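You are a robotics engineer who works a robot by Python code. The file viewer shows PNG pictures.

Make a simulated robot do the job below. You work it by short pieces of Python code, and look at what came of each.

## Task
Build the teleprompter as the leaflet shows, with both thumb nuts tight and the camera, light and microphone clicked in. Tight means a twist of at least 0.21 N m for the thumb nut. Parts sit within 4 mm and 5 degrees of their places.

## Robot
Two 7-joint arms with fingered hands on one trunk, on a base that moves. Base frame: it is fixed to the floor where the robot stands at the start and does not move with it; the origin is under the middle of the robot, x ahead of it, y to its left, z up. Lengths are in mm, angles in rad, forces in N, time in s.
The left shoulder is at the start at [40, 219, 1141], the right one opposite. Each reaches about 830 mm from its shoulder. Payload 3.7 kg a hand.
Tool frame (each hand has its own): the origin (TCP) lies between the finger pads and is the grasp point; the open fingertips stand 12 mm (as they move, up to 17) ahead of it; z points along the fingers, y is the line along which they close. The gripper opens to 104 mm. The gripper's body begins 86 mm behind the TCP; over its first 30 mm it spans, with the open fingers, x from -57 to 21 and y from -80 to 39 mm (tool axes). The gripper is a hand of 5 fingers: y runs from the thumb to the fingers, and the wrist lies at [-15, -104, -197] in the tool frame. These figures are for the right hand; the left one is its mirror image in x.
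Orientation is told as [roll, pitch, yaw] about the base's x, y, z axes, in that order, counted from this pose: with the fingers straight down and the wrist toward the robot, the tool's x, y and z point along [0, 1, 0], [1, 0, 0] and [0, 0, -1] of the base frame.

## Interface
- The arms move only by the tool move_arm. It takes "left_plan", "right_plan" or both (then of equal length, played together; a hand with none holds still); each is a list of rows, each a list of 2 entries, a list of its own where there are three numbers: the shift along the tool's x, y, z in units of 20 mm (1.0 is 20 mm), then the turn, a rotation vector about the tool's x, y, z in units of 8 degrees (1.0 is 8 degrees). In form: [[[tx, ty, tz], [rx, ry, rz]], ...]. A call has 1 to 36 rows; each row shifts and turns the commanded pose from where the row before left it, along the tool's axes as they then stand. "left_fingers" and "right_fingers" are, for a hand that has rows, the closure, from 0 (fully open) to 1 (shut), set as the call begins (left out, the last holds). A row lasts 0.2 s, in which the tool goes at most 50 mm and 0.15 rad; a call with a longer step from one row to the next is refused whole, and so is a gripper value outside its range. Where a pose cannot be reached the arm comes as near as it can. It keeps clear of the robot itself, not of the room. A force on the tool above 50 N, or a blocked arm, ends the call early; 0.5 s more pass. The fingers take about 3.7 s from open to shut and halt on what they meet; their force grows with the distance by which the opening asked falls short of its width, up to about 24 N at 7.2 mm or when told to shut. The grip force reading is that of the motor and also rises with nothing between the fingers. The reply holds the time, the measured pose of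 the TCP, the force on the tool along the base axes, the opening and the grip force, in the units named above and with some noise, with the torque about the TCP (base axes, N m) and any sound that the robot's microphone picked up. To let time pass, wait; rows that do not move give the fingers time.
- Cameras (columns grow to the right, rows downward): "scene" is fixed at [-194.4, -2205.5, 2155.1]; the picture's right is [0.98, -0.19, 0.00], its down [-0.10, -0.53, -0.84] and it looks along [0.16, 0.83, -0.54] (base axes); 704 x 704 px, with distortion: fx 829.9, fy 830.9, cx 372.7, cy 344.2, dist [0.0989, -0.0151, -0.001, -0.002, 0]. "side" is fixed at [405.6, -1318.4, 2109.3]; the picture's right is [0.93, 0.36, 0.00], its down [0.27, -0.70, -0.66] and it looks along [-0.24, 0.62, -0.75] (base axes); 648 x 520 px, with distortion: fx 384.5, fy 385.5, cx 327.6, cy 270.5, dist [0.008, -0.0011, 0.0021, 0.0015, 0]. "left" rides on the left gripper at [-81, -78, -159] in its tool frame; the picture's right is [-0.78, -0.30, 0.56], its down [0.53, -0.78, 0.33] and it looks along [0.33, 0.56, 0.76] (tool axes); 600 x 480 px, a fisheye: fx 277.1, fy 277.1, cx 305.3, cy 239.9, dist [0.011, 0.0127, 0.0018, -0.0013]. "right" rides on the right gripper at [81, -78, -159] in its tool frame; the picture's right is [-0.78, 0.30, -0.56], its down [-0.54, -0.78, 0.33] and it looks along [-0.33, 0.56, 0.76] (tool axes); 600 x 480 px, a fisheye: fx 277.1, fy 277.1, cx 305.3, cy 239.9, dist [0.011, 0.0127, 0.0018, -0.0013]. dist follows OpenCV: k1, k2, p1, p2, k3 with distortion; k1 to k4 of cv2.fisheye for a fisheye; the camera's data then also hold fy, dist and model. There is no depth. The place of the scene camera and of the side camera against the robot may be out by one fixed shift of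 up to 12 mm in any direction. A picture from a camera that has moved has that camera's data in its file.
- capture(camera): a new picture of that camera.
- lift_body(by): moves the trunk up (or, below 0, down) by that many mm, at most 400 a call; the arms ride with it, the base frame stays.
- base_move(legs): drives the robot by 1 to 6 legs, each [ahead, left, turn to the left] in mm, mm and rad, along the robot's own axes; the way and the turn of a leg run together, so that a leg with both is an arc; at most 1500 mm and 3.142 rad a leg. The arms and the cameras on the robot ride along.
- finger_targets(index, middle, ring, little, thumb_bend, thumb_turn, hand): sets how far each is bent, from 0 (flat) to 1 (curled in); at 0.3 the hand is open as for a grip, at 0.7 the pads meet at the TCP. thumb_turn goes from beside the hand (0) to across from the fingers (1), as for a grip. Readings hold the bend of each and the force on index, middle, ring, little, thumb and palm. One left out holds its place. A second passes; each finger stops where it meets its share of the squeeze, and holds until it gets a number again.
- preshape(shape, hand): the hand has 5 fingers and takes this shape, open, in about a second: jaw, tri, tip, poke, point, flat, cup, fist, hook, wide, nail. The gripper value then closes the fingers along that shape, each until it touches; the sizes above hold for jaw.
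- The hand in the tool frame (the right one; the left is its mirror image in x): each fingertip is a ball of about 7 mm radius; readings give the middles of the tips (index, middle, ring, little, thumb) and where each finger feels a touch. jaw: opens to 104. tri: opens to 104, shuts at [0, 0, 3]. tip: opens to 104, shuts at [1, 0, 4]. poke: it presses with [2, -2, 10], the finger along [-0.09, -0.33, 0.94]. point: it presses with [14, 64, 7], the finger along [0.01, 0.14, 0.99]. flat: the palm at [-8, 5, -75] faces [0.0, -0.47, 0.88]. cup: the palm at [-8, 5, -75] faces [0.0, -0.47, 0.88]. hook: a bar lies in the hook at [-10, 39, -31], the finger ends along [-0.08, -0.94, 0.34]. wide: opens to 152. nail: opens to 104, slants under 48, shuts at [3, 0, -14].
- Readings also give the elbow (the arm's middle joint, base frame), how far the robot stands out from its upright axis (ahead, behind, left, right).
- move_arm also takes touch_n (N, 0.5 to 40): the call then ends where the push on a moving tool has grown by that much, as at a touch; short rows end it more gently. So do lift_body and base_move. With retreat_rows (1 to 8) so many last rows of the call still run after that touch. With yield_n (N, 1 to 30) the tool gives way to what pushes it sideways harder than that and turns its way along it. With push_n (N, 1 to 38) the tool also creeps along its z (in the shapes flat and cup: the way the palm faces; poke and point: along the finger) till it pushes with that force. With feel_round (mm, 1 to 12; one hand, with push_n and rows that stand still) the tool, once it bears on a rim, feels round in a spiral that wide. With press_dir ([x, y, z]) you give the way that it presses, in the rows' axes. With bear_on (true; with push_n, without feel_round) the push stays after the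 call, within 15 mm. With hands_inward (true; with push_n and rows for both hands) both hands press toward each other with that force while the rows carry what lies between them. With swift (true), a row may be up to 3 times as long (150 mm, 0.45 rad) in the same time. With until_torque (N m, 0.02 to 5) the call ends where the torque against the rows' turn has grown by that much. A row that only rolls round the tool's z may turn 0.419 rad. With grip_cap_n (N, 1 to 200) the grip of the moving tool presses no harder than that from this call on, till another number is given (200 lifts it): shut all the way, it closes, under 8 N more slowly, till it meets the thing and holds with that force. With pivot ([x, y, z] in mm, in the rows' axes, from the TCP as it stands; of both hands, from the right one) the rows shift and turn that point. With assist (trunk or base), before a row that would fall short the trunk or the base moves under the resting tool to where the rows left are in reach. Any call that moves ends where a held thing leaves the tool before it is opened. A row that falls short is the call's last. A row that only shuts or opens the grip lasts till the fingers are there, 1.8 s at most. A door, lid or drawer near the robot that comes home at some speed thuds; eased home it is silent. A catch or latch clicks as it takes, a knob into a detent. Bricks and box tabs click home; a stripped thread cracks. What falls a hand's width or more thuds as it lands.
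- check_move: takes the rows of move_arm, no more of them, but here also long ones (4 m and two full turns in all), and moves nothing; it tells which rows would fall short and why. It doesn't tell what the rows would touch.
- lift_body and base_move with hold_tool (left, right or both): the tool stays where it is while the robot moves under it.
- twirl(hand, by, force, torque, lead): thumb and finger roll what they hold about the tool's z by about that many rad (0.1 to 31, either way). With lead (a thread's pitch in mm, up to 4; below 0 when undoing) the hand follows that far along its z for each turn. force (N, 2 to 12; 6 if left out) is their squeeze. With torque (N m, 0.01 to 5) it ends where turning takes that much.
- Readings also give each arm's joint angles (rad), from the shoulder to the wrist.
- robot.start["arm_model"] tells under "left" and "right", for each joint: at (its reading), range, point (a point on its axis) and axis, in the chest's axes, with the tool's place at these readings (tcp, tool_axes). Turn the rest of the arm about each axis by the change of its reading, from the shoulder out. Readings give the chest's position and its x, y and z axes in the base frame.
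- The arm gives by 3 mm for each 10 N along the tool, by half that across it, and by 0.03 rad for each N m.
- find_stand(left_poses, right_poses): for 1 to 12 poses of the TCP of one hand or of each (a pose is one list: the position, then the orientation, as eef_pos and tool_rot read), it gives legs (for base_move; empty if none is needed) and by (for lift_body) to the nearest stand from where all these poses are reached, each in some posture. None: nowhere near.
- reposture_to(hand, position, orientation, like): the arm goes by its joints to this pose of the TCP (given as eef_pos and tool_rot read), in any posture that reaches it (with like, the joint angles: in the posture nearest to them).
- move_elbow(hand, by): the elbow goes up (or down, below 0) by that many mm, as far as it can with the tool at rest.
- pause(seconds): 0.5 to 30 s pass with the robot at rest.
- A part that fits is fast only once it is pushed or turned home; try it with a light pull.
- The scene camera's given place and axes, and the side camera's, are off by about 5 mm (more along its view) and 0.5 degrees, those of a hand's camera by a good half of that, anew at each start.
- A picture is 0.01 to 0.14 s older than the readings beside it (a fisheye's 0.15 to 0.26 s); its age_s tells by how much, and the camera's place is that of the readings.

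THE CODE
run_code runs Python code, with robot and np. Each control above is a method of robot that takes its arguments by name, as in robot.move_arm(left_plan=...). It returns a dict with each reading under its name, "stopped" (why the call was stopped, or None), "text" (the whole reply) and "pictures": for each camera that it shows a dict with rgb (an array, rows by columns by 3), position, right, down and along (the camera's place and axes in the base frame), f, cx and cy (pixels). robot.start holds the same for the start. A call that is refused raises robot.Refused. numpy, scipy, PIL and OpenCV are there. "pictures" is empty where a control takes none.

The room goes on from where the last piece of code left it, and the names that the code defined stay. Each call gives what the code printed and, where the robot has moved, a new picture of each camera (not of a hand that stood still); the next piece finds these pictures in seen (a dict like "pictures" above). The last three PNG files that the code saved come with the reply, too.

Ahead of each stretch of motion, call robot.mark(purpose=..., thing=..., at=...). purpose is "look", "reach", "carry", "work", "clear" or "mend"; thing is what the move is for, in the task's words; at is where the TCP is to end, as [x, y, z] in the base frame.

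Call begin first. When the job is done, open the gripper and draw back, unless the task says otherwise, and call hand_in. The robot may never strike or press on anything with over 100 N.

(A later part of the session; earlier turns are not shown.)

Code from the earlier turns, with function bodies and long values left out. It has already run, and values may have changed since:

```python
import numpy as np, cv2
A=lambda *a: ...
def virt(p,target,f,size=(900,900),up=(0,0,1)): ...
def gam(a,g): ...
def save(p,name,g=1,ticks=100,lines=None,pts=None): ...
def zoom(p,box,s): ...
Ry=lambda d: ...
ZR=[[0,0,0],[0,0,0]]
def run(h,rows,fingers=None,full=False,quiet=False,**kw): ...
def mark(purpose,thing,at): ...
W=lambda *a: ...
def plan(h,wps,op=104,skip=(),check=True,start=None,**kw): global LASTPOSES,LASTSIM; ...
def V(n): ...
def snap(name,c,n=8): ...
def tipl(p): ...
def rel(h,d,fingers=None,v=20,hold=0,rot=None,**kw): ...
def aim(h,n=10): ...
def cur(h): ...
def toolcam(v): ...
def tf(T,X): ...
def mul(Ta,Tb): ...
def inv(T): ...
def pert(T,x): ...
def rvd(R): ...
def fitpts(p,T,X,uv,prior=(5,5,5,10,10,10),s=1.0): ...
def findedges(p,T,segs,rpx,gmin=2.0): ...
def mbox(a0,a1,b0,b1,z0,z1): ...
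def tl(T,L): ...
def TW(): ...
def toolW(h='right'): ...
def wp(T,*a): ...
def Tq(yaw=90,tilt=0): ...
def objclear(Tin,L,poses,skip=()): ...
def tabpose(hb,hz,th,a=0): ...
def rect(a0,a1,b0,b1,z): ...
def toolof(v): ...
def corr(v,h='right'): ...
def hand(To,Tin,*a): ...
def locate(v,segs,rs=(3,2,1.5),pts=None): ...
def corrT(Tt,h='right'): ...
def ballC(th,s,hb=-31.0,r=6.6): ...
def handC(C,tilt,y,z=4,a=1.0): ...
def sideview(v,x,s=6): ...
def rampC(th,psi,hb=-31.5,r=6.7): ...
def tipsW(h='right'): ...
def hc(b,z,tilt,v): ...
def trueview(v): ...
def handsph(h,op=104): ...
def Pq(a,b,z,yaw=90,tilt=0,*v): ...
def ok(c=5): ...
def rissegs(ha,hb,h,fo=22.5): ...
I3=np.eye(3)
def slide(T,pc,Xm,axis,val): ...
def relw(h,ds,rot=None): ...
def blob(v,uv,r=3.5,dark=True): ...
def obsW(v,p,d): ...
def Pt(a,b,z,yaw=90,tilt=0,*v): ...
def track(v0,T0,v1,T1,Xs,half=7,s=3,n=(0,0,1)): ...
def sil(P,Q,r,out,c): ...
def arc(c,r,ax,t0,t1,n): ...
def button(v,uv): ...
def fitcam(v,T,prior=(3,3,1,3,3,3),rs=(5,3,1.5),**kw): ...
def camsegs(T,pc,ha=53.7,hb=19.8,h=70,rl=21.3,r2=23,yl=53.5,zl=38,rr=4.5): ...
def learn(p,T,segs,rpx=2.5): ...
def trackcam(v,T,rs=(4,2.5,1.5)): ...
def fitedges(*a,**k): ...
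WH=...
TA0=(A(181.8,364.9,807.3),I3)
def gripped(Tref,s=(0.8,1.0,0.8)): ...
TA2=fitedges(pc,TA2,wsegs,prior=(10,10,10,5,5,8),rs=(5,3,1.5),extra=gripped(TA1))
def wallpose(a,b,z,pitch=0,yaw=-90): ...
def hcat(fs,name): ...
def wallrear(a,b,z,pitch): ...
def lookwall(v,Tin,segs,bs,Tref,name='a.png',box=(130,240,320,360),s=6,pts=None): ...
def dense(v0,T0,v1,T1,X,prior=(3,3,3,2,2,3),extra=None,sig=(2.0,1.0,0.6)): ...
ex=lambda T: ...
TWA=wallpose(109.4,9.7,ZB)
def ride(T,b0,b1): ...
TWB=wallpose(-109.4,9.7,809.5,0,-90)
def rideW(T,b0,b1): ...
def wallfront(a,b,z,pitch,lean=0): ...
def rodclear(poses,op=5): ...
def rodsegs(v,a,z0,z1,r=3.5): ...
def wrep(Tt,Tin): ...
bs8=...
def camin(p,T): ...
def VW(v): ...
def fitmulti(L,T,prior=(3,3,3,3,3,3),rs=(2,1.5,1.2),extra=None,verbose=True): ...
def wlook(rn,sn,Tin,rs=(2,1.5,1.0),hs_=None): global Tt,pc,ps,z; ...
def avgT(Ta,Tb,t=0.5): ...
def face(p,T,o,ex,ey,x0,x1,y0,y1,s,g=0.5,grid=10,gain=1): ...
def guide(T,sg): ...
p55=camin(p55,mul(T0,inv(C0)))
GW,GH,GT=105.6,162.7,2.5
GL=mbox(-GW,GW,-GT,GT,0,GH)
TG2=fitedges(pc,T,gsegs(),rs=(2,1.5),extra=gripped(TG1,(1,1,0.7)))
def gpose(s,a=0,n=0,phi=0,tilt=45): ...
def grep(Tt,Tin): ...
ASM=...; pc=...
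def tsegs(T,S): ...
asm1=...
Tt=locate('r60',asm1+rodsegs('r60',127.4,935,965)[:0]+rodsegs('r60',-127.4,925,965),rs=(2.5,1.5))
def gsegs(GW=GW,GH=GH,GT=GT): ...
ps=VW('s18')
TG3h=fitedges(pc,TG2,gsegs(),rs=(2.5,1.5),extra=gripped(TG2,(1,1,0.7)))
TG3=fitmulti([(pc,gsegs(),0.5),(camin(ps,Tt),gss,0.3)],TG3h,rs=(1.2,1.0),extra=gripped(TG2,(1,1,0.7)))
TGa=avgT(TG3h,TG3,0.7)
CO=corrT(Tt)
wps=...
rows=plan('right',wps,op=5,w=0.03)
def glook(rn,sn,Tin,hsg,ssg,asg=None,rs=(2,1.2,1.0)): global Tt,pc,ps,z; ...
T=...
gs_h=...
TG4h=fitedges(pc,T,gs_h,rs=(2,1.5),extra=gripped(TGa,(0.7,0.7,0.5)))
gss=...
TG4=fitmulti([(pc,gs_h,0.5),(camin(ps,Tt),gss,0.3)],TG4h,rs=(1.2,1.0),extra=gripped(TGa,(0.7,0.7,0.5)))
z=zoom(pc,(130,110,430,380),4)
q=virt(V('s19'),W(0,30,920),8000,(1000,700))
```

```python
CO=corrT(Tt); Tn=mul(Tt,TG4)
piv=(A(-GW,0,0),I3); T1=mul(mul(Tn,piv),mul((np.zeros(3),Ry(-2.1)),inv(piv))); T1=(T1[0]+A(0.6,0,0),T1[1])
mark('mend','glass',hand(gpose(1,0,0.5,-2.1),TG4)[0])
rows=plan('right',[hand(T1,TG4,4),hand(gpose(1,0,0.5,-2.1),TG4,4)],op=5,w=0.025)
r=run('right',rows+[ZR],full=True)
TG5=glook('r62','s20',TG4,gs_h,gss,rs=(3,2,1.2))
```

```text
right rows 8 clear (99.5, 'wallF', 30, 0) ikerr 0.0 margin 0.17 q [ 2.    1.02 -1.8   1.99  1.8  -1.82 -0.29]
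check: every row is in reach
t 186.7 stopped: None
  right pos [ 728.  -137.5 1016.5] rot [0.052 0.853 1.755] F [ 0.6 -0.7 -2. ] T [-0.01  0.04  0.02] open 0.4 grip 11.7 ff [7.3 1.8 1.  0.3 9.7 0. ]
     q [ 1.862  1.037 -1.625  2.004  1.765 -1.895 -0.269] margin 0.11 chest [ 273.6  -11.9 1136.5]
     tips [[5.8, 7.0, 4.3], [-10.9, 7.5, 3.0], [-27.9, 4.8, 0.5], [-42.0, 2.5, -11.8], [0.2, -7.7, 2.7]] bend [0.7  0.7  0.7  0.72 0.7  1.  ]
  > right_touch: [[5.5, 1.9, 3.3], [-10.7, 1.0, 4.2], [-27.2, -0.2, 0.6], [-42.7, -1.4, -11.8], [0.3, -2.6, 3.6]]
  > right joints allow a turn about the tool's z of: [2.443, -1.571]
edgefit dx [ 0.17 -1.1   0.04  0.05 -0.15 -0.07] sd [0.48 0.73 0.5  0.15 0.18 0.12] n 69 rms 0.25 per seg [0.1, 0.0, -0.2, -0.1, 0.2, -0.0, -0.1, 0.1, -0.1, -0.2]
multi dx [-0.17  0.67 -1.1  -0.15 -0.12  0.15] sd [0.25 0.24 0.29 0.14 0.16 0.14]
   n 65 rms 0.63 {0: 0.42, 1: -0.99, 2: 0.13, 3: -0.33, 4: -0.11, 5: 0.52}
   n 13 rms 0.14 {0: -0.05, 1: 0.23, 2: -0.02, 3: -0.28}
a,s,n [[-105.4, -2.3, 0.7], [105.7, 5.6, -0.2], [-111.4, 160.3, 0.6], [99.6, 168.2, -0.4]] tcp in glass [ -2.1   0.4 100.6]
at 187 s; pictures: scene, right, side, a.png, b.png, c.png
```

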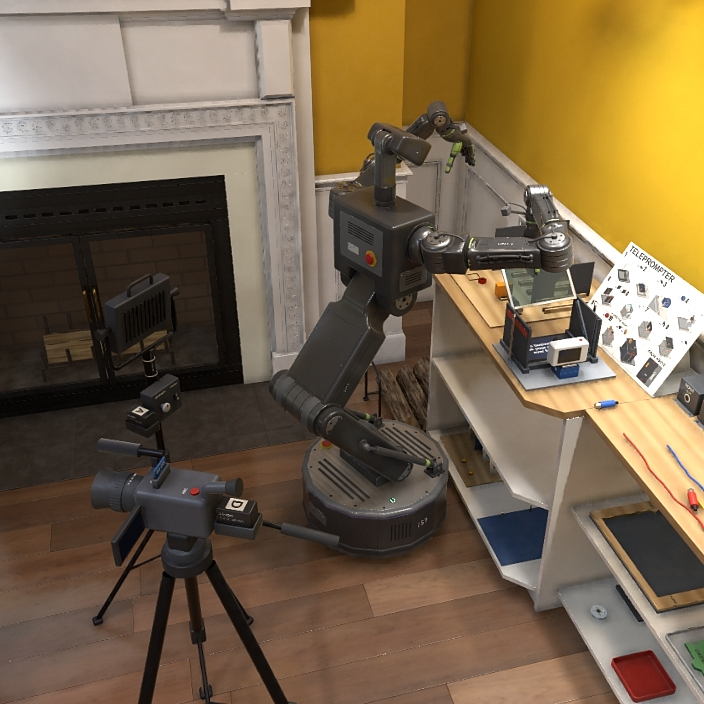

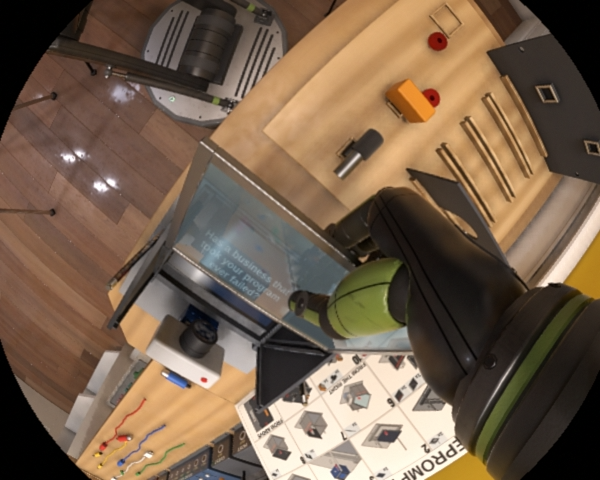

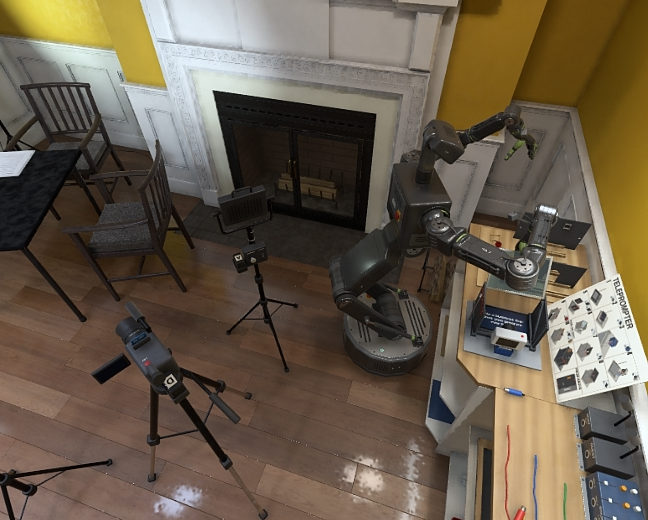

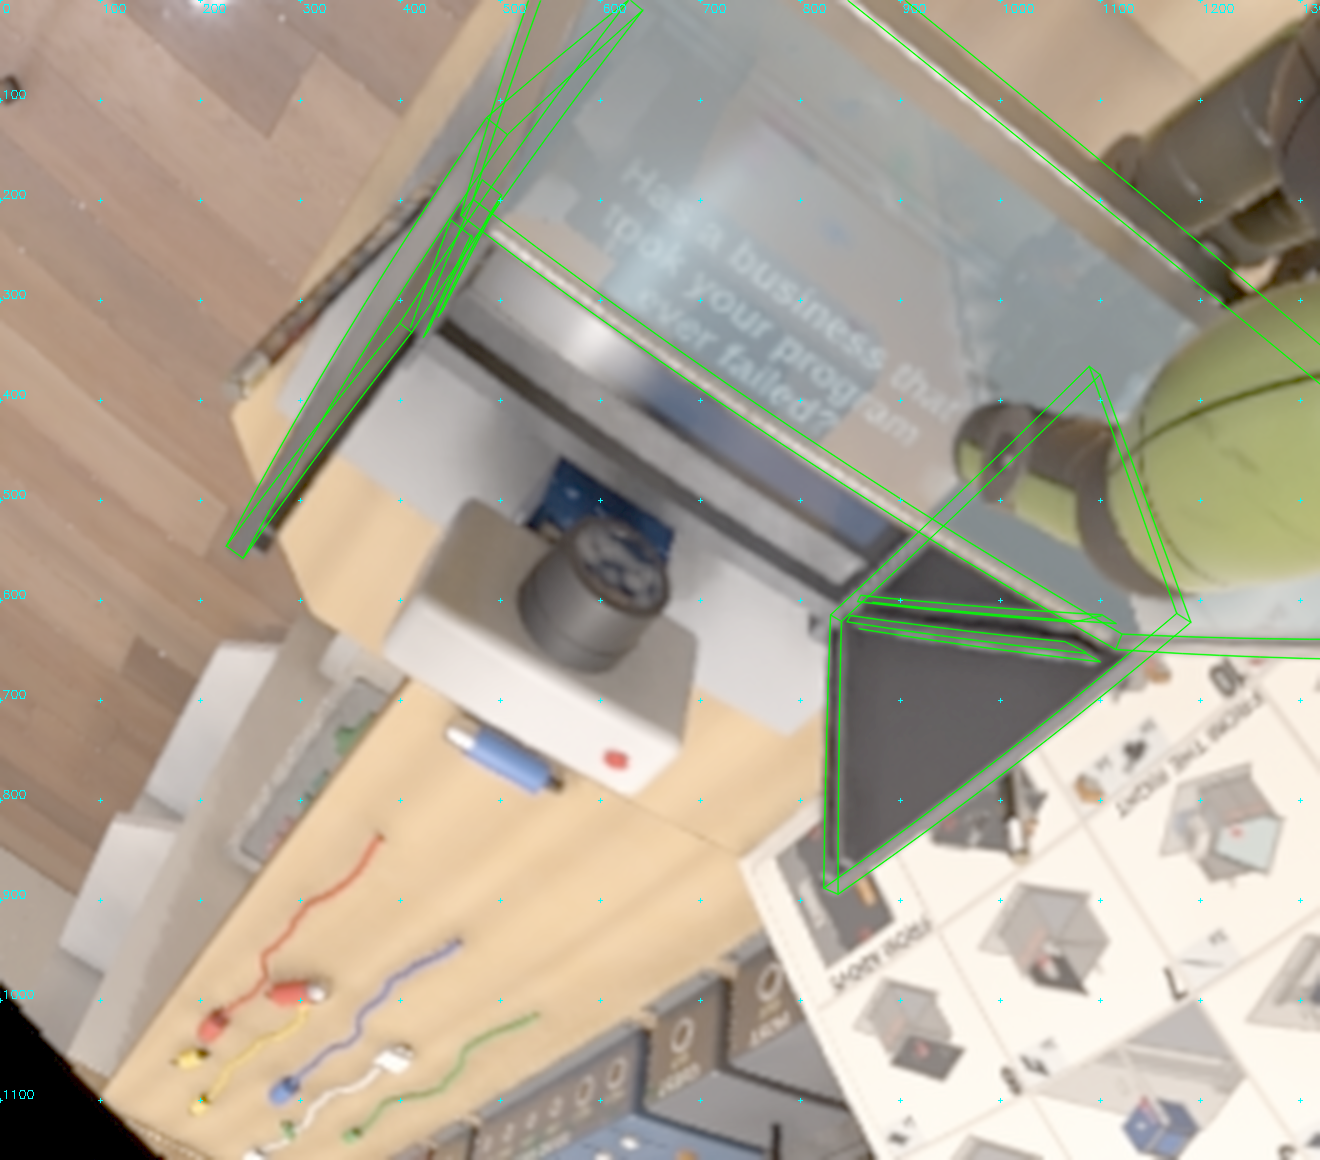

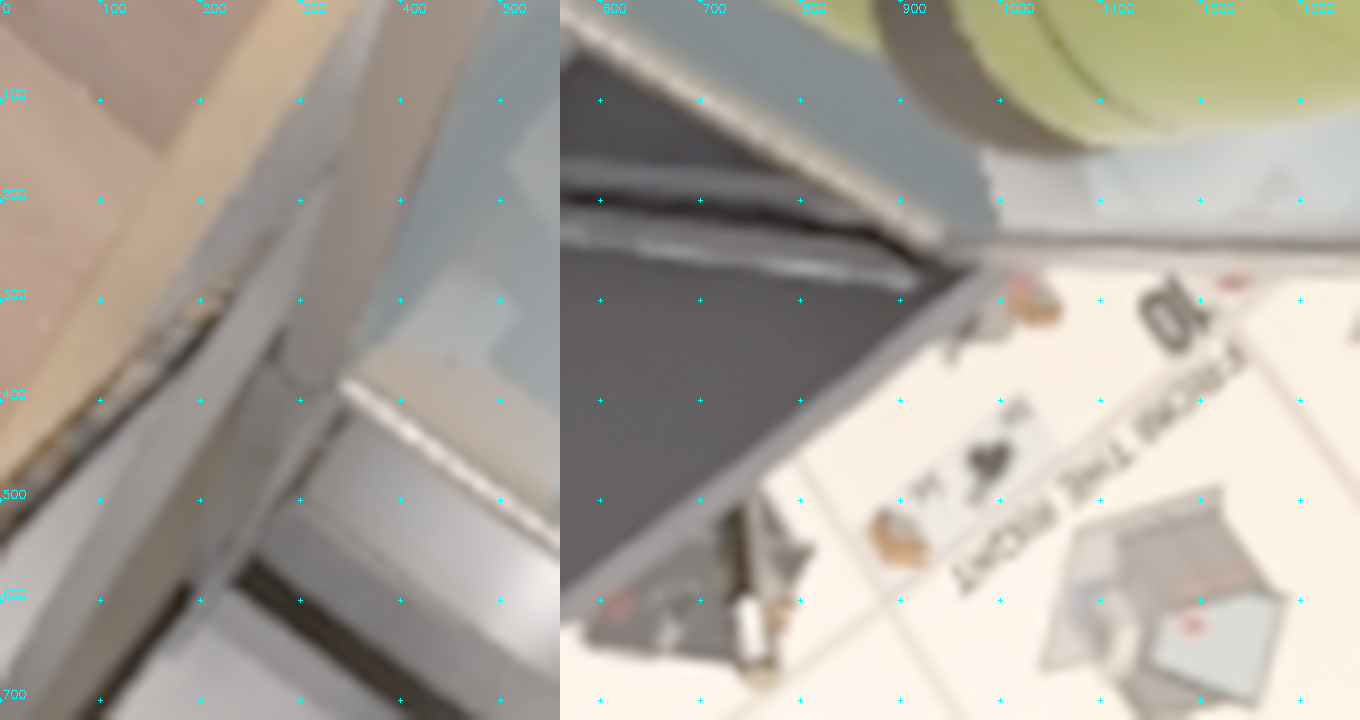

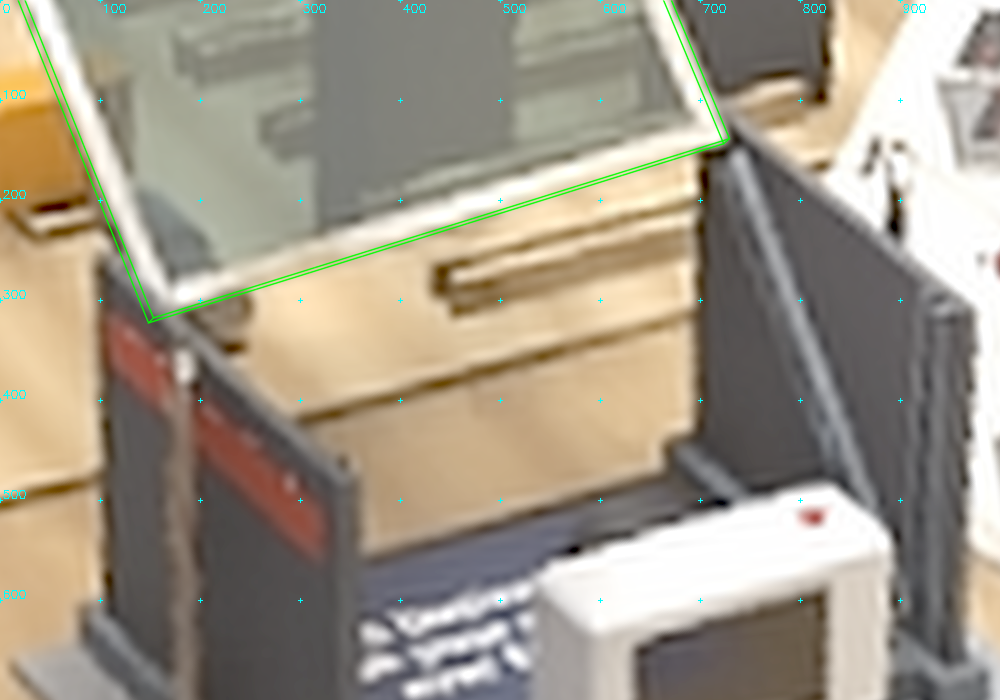

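```python
CO=corrT(Tt); mark('carry','glass',hand(gpose(-168),TG5)[0])
rows=plan('right',[hand(gpose(-9,0,0.3,0),TG5,4),hand(gpose(-45,0,0,0),TG5,5)],op=5,w=0.02)
r=run('right',rows+[ZR],touch_n=3,full=True)
gs_h2=[((-GW,-GT,75),(-GW,-GT,130)),gs_h[1],((15,-GT,0),(GW-20,-GT,0)),((GW,-GT,65),(GW,-GT,85)),((-GW+8.3,-GT,50),(-GW+8.3,-GT,GH-12)),gs_h[5]]
gss2=[((-GW+8.3,-GT,60),(-GW+8.3,-GT,100)),((GW-8.3,-GT,12),(GW-8.3,-GT,70)),((-70,-GT,8.3),(85,-GT,8.3))]
TG6=glook('r63','s21',TG5,gs_h2,gss2,rs=(3,2,1.2))
```

```text
right rows 12 clear (66.9, 'wallF', 30, 11) ikerr 0.0 margin 0.13 q [ 1.94  1.13 -1.83  2.01  1.73 -1.79 -0.35]
check: every row is in reach
t 189.5 stopped: None
  right pos [ 730.6 -168.2  985. ] rot [0.086 0.85  1.749] F [-1.   0.9 -1.8] T [-0.01  0.   -0.01] open 0.0 grip 11.8 ff [7.7 1.2 1.1 0.4 9.6 0.1]
     q [ 1.838  1.145 -1.695  2.026  1.707 -1.841 -0.332] margin 0.17 chest [ 274.3  -11.  1135.2]
     tips [[5.8, 7.0, 4.3], [-10.9, 7.5, 3.0], [-27.9, 4.8, 0.5], [-42.0, 2.5, -11.8], [0.2, -7.7, 2.7]] bend [0.7  0.7  0.7  0.72 0.7  1.  ]
  > right_touch: [[6.1, 3.2, 4.2], [-10.0, 0.2, 4.3], [-27.0, -0.2, 1.1], [-42.2, -2.5, -12.0], [-0.5, -3.1, 3.3]]
  > right joints allow a turn about the tool's z of: [2.269, -1.571]
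edgefit dx [ 0.36 -0.98 -0.53 -0.   -0.26 -0.1 ] sd [0.35 0.57 0.44 0.15 0.18 0.12] n 73 rms 0.22 per seg [0.0, 0.1, -0.2, -0.0, 0.1, -0.0, -0.1, 0.1, -0.1, -0.1]
multi dx [ 0.52  2.38 -4.84 -0.19 -1.11 -0.57] sd [0.35 0.29 0.59 0.17 0.21 0.2 ]
   n 57 rms 0.43 {0: 0.53, 1: -0.41, 2: 0.11, 3: -1.48, 4: -0.1, 5: 0.31}
   n 10 rms 0.81 {0: -0.61, 1: 0.22, 2: -0.08}
a,s,n [[-105.3, -52.2, -3.7], [105.8, -48.6, -1.0], [-108.1, 110.5, -4.6], [103.0, 114.1, -2.0]] tcp in glass [ -0.6  -2.3 105.5]
at 190 s; pictures: scene, right, side, a.png, b.png, c.png
```

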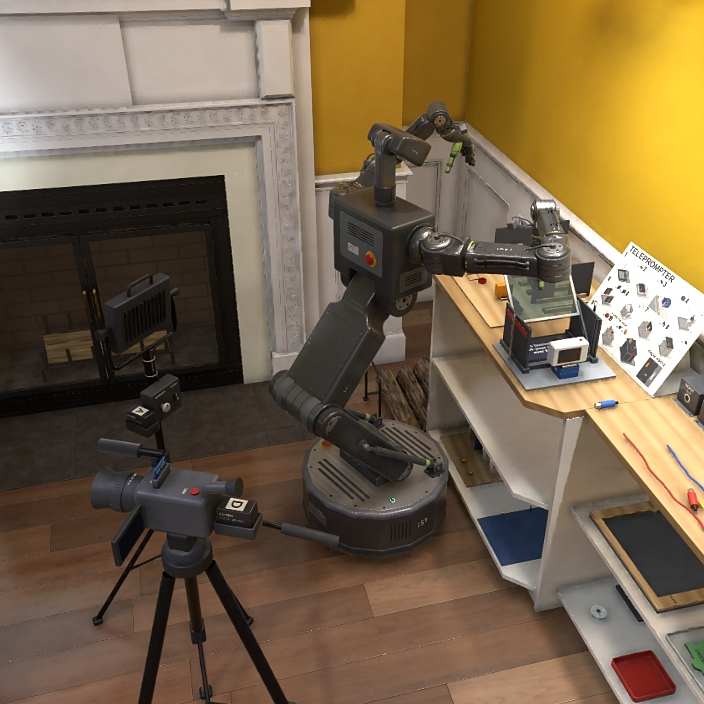

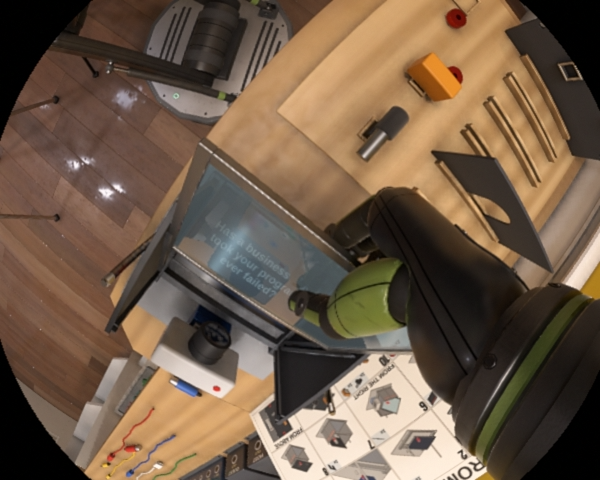

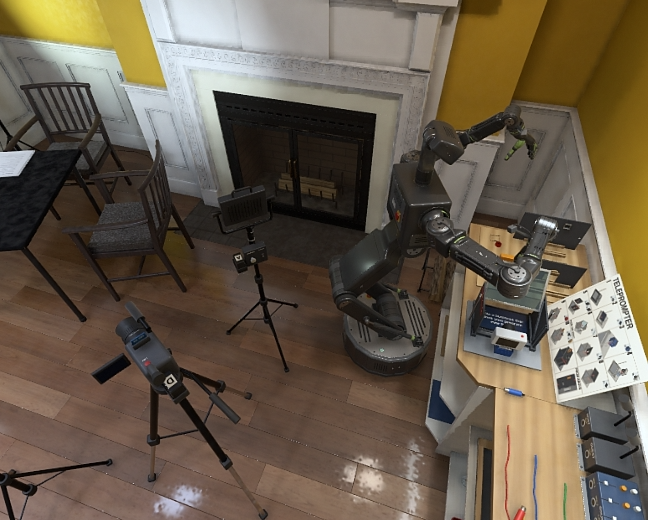

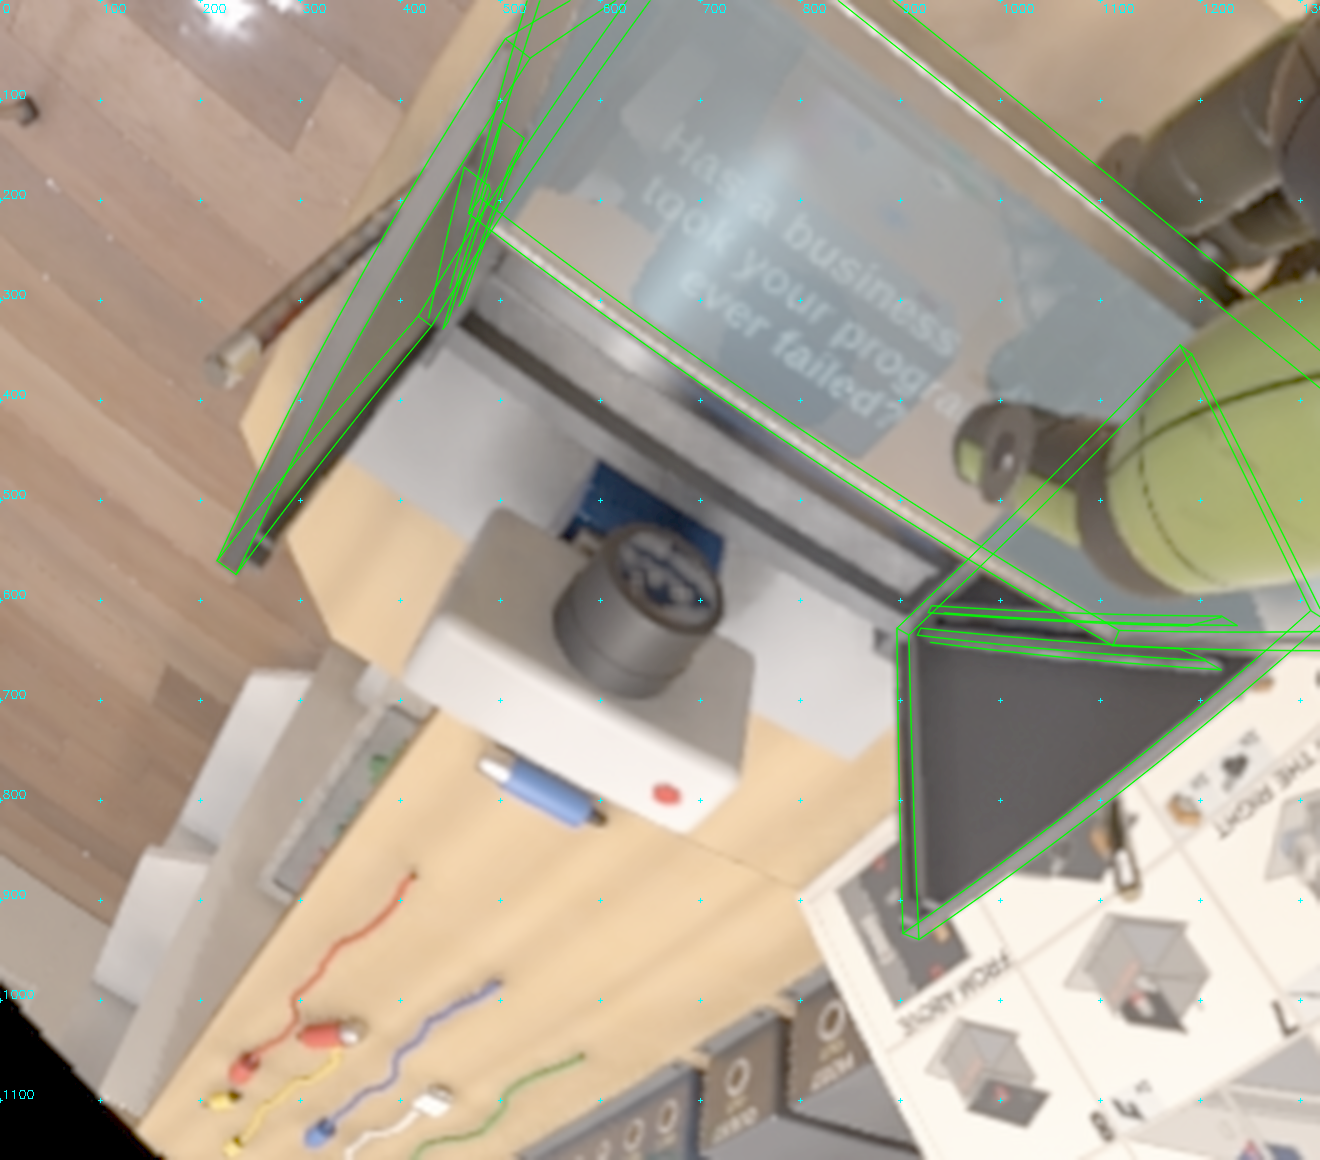

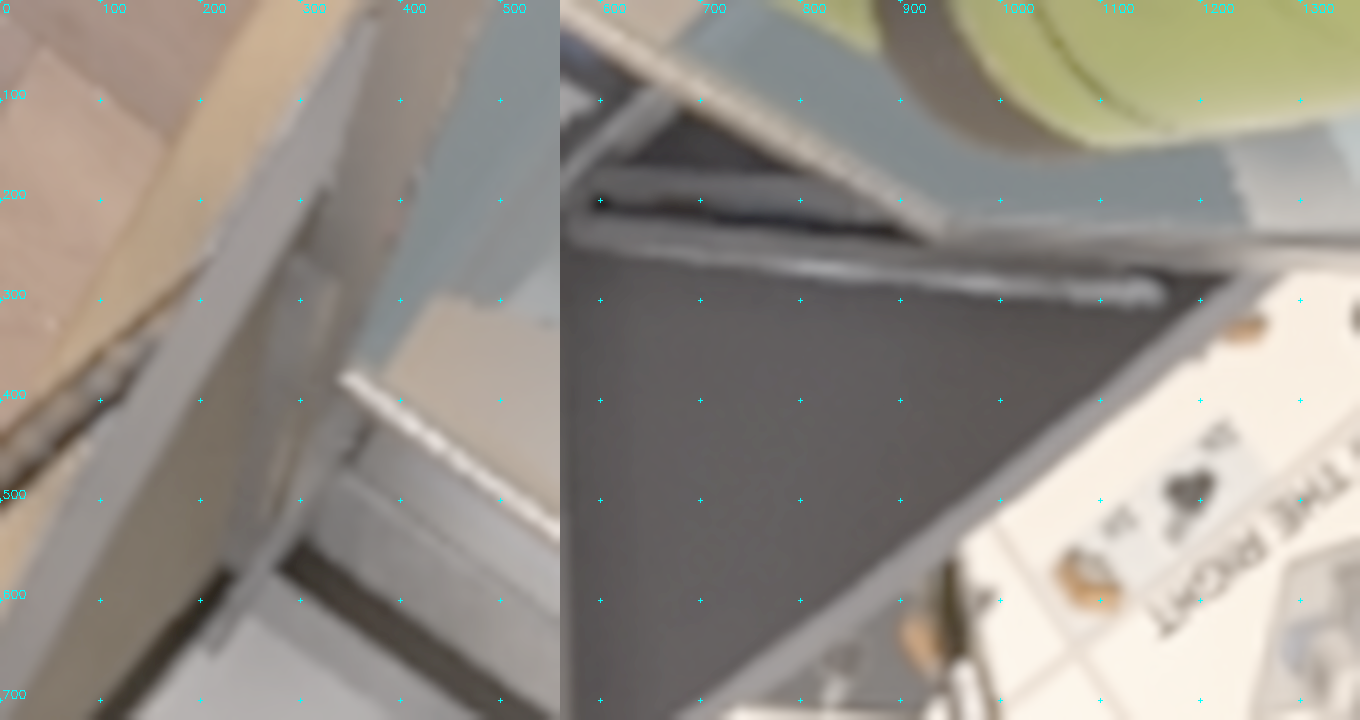

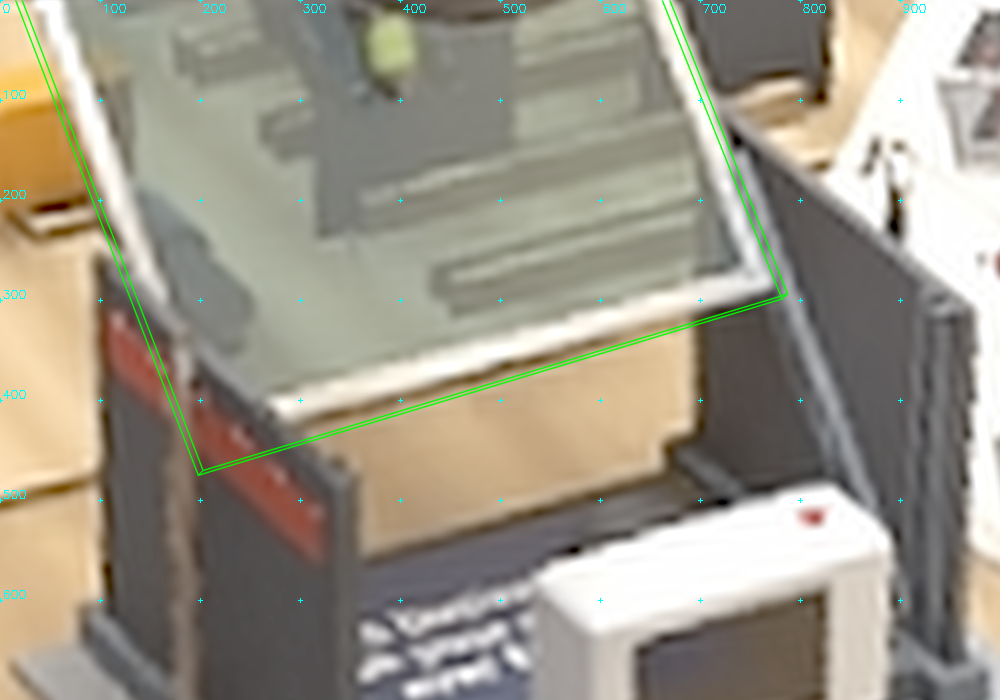

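```python
grep(Tt,TG5); CO=corrT(Tt)
rows=plan('right',[hand(gpose(-174),TG5,5)],op=5,w=0.02)
r=run('right',rows,touch_n=3.5,full=True)
snap('r64','right'); snap('s22','scene'); snap('d11','side'); pc=toolcam('r64'); Tt=locate('r64',asm1[:5],rs=(3,2,1.5)); grep(Tt,TG5)
z=zoom(pc,(50,100,450,480),3); save(z,'a.png',0.5,lines=tl(TG5,GL)+tl(inv(Tt),ASM)); save(z,'b.png',0.45)
q=virt(V('s22'),W(0,30,920),8000,(1000,700)); save(q,'c.png',0.6,lines=tl(mul(TW(),mul(Tt,TG5)),GL))
```

```text
a,s,n [[-105.9, -45.3, -0.2], [105.3, -45.8, 0.3], [-105.5, 117.4, -0.6], [105.7, 116.9, -0.1]] tcp in glass [ -2.1   0.4 100.6]
right rows 28 clear (44.2, 'wallF', 51, 27) ikerr 0.0 margin 0.18 q [ 1.52  1.42 -1.64  2.06  1.45 -1.67 -0.57]
check: every row is in reach
t 194.9 stopped: stopped in row 25 (right hand): the force on the tool changed by as much as was asked; the commanded pose now lies on the row's line, as far along as the tool got
  right pos [ 735.5 -244.1  906.9] rot [0.087 0.849 1.748] F [ 1.3  1.6 -0.2] T [0.02 0.03 0.02] open 0.0 grip 12.4 ff [ 7.1  1.9  1.8  1.2 10.2  0. ]
     q [ 1.686  1.386 -1.763  2.08   1.497 -1.698 -0.518] margin 0.31 chest [ 274.6  -11.2 1135.2]
     tips [[6.7, 6.7, 3.9], [-10.9, 7.5, 3.0], [-27.9, 4.8, 0.5], [-42.2, 3.5, -12.5], [1.2, -8.8, 2.5]] bend [0.7  0.7  0.71 0.72 0.7  1.  ]
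  > right_touch: [[6.4, 3.5, 4.4], [-9.1, 0.2, 3.7], [-27.6, 0.0, 1.7], [-41.5, -1.1, -12.4], [-0.1, -3.0, 2.9]]
  > right joints allow a turn about the tool's z of: [1.745, -1.92]
  > stopped in row 25 (right hand): the force on the tool changed by as much as was asked; the commanded pose now lies on the row's line, as far along as the tool got
edgefit dx [-0.05 -1.72 -1.4   0.1  -0.25 -0.07] sd [0.21 1.35 1.52 0.17 0.24 0.22] n 26 rms 0.38 per seg [-0.0, -0.5, 0.3, 0.1]
a,s,n [[-106.3, -153.6, -0.4], [104.9, -154.0, -0.1], [-106.0, 9.1, -0.4], [105.2, 8.7, 0.0]] tcp in glass [ -2.1   0.4 100.6]
at 195 s; pictures: scene, right, side, a.png, b.png, c.png
```

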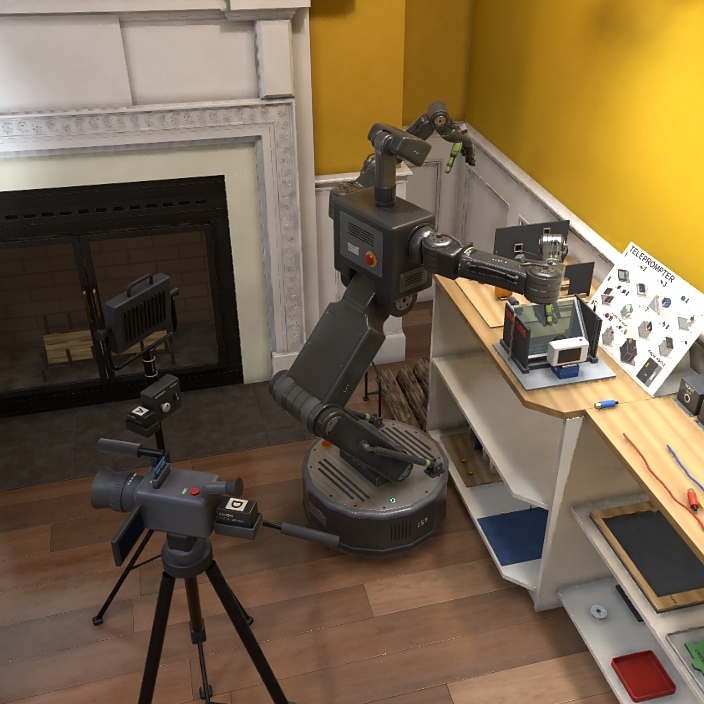

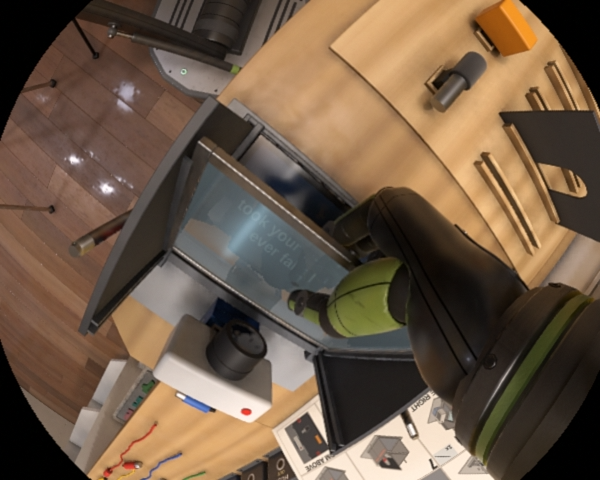

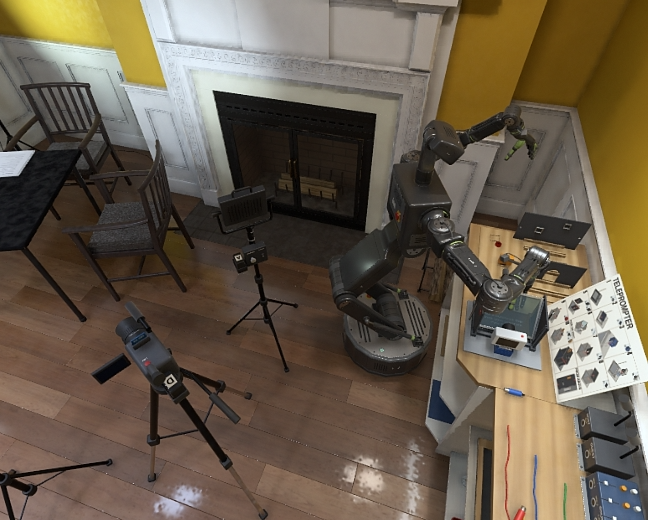

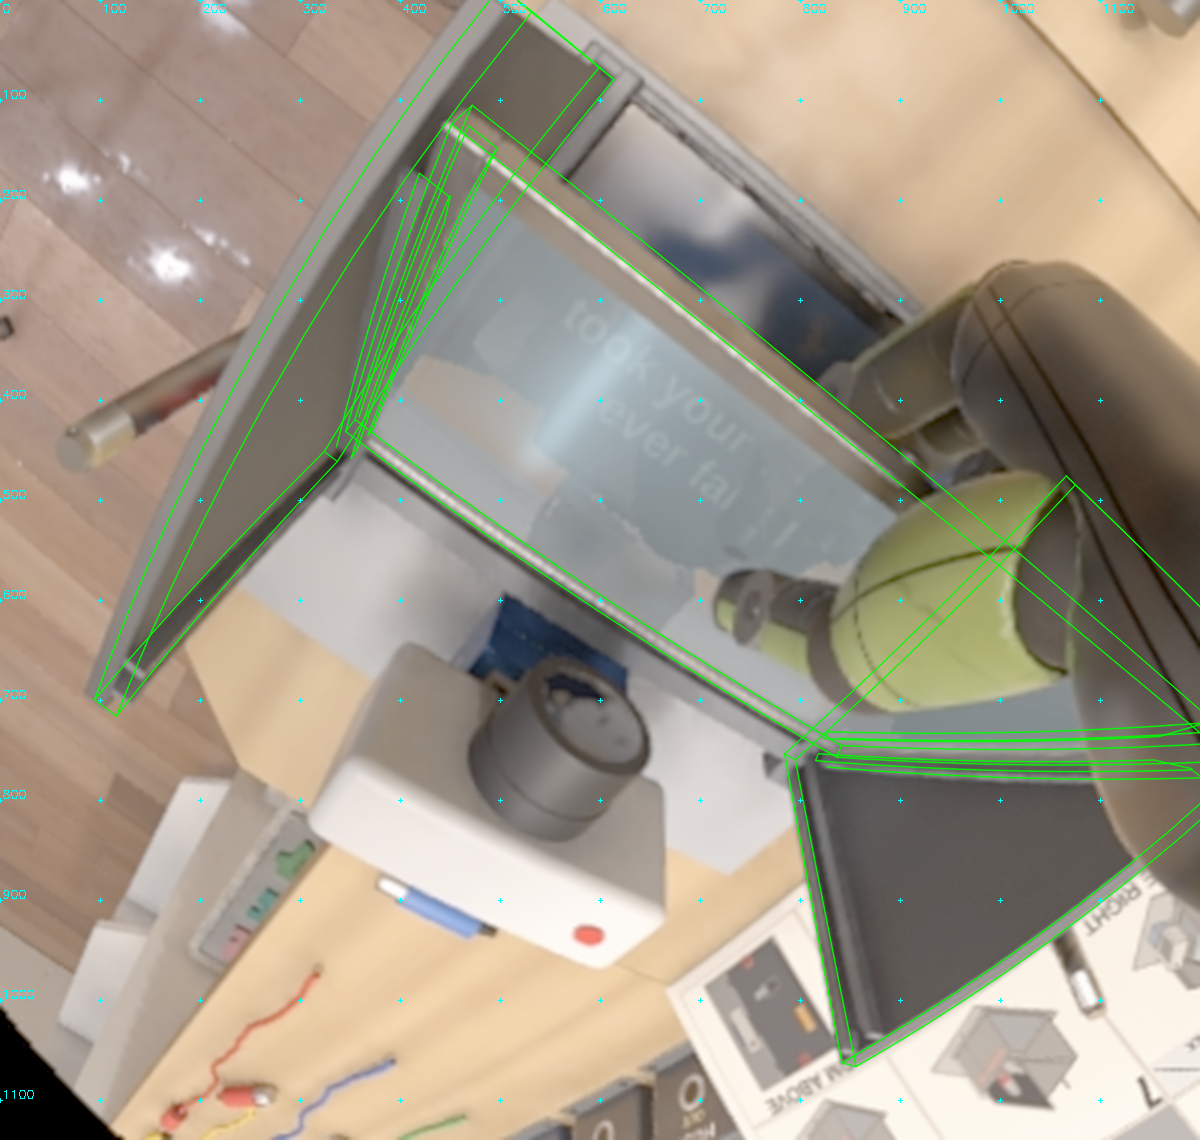

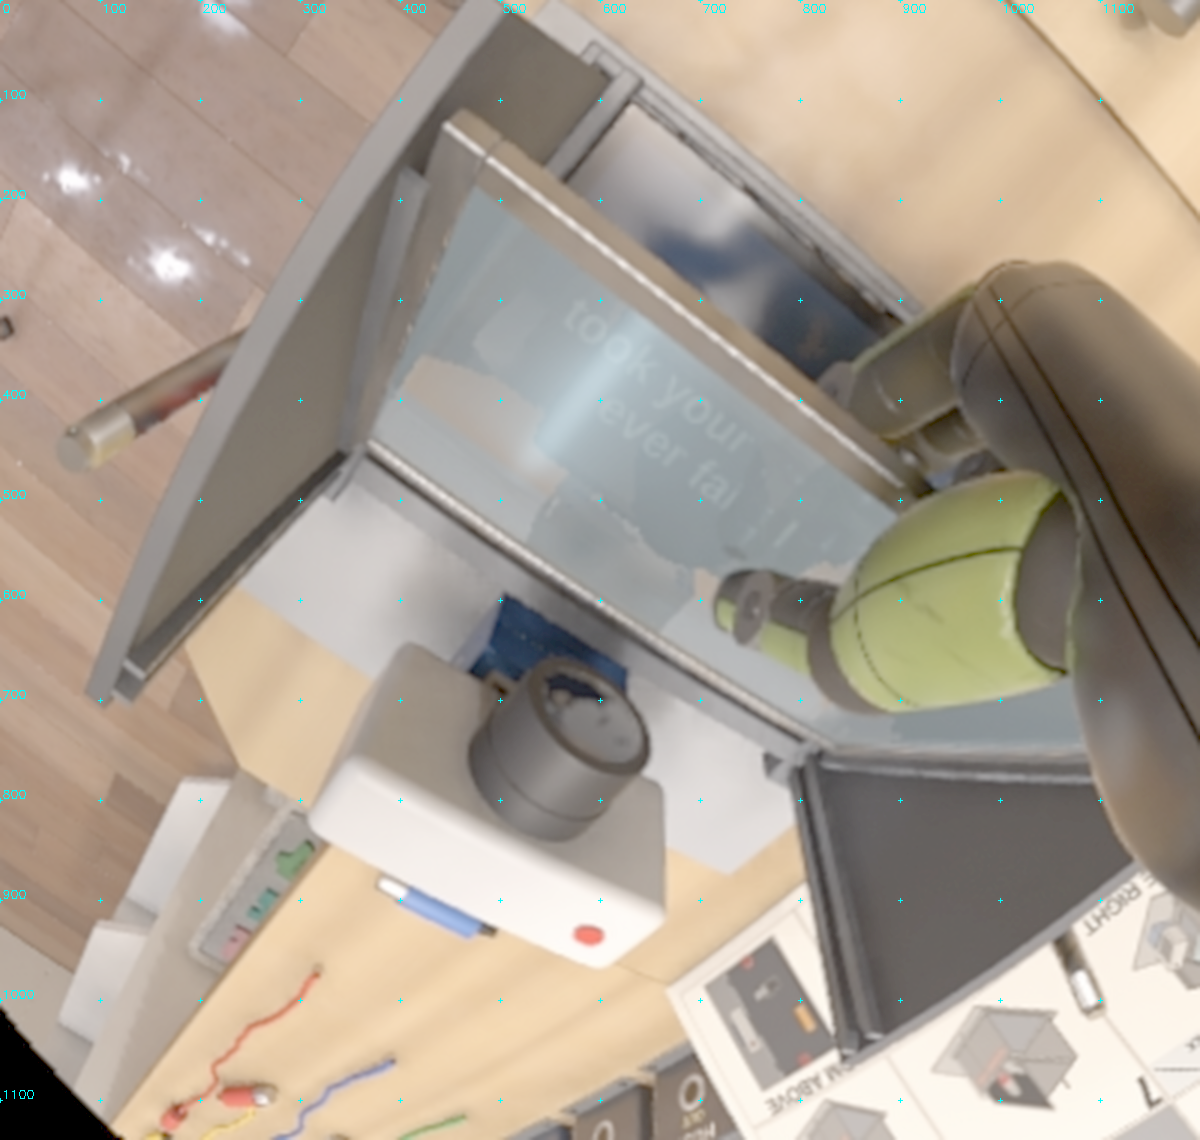

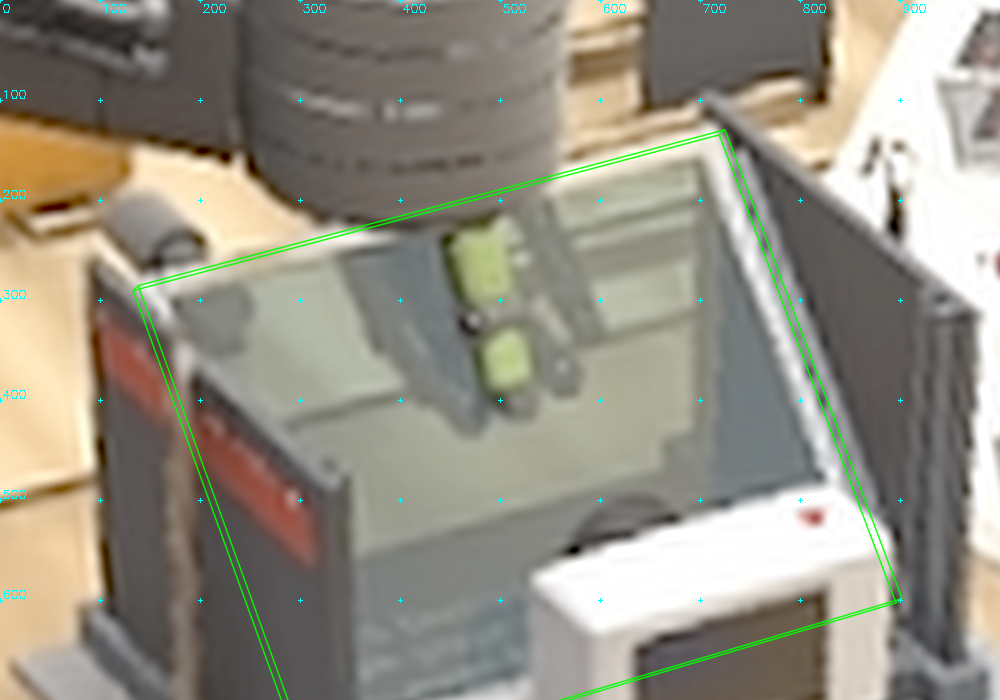

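```python
def locate2(v,segs,rs=(2.5,1.5),prior=(1.5,1.5,1.5,0.3,0.3,0.3)):
    T0=toolof(v); pc=toolcam(v); S=tsegs(inv(T0),segs); D=fitedges(pc,(np.zeros(3),I3),S,prior=prior,rs=rs); return mul(T0,inv(D))
def wcam(v,T): return camin(toolcam(v),inv(T))
ims=[]
T60=locate2('r60',asm1); T48=locate2('r48',bs8)
for p,Tw_ in [(p55,TWA),(wcam('r60',T60),TWA),(wcam('r48',T48),(A(110.3,9.7,809.5),Ry(-2.8)@TWA[1])),(toolcam('r34'),TA2)]:
    ims.append(face(p,Tw_,(-56.5,-9,134.7),A(1,0,-1)/2**.5,A(1,0,1)/2**.5,110,185,-25,25,8,gain=2.2,g=0.6))
save(np.vstack([np.hstack(ims[:2]),np.hstack(ims[2:])]),'a.png',ticks=0)
ims=[]
for v in ['r0','r1','r3','r6','r13','r16']:
    ims.append(face(VW(v),TA0,(0,-9,0),(1,0,0),(0,0,1),-90,90,-5,150,2.6,gain=2,g=0.6,grid=20))
save(np.vstack([np.hstack(ims[:3]),np.hstack(ims[3:])]),'b.png',ticks=0); print(TA0)
save(gam(np.clip(zoom(toolcam('r34'),(200,260,300,360),9)['rgb']*2.0,0,255),0.6),'c.png')
```

```text
edgefit dx [ 1.63 -0.51 -1.34  0.02 -0.15 -0.14] sd [0.67 0.87 0.51 0.16 0.21 0.12] n 64 rms 0.27 per seg [0.0, 0.1, -0.1, -0.1, 0.2, -0.0, -0.1, 0.1, -0.0, -0.1]
edgefit dx [-0.74  0.2   0.79  0.08 -0.07 -0.05] sd [0.71 0.43 0.74 0.18 0.22 0.11] n 39 rms 0.1 per seg [-0.0, 0.0, -0.1, 0.0]
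(array([181.8, 364.9, 807.3]), array([[1., 0., 0.],
       [0., 1., 0.],
       [0., 0., 1.]]))
at 195 s; pictures: a.png, b.png, c.png
```

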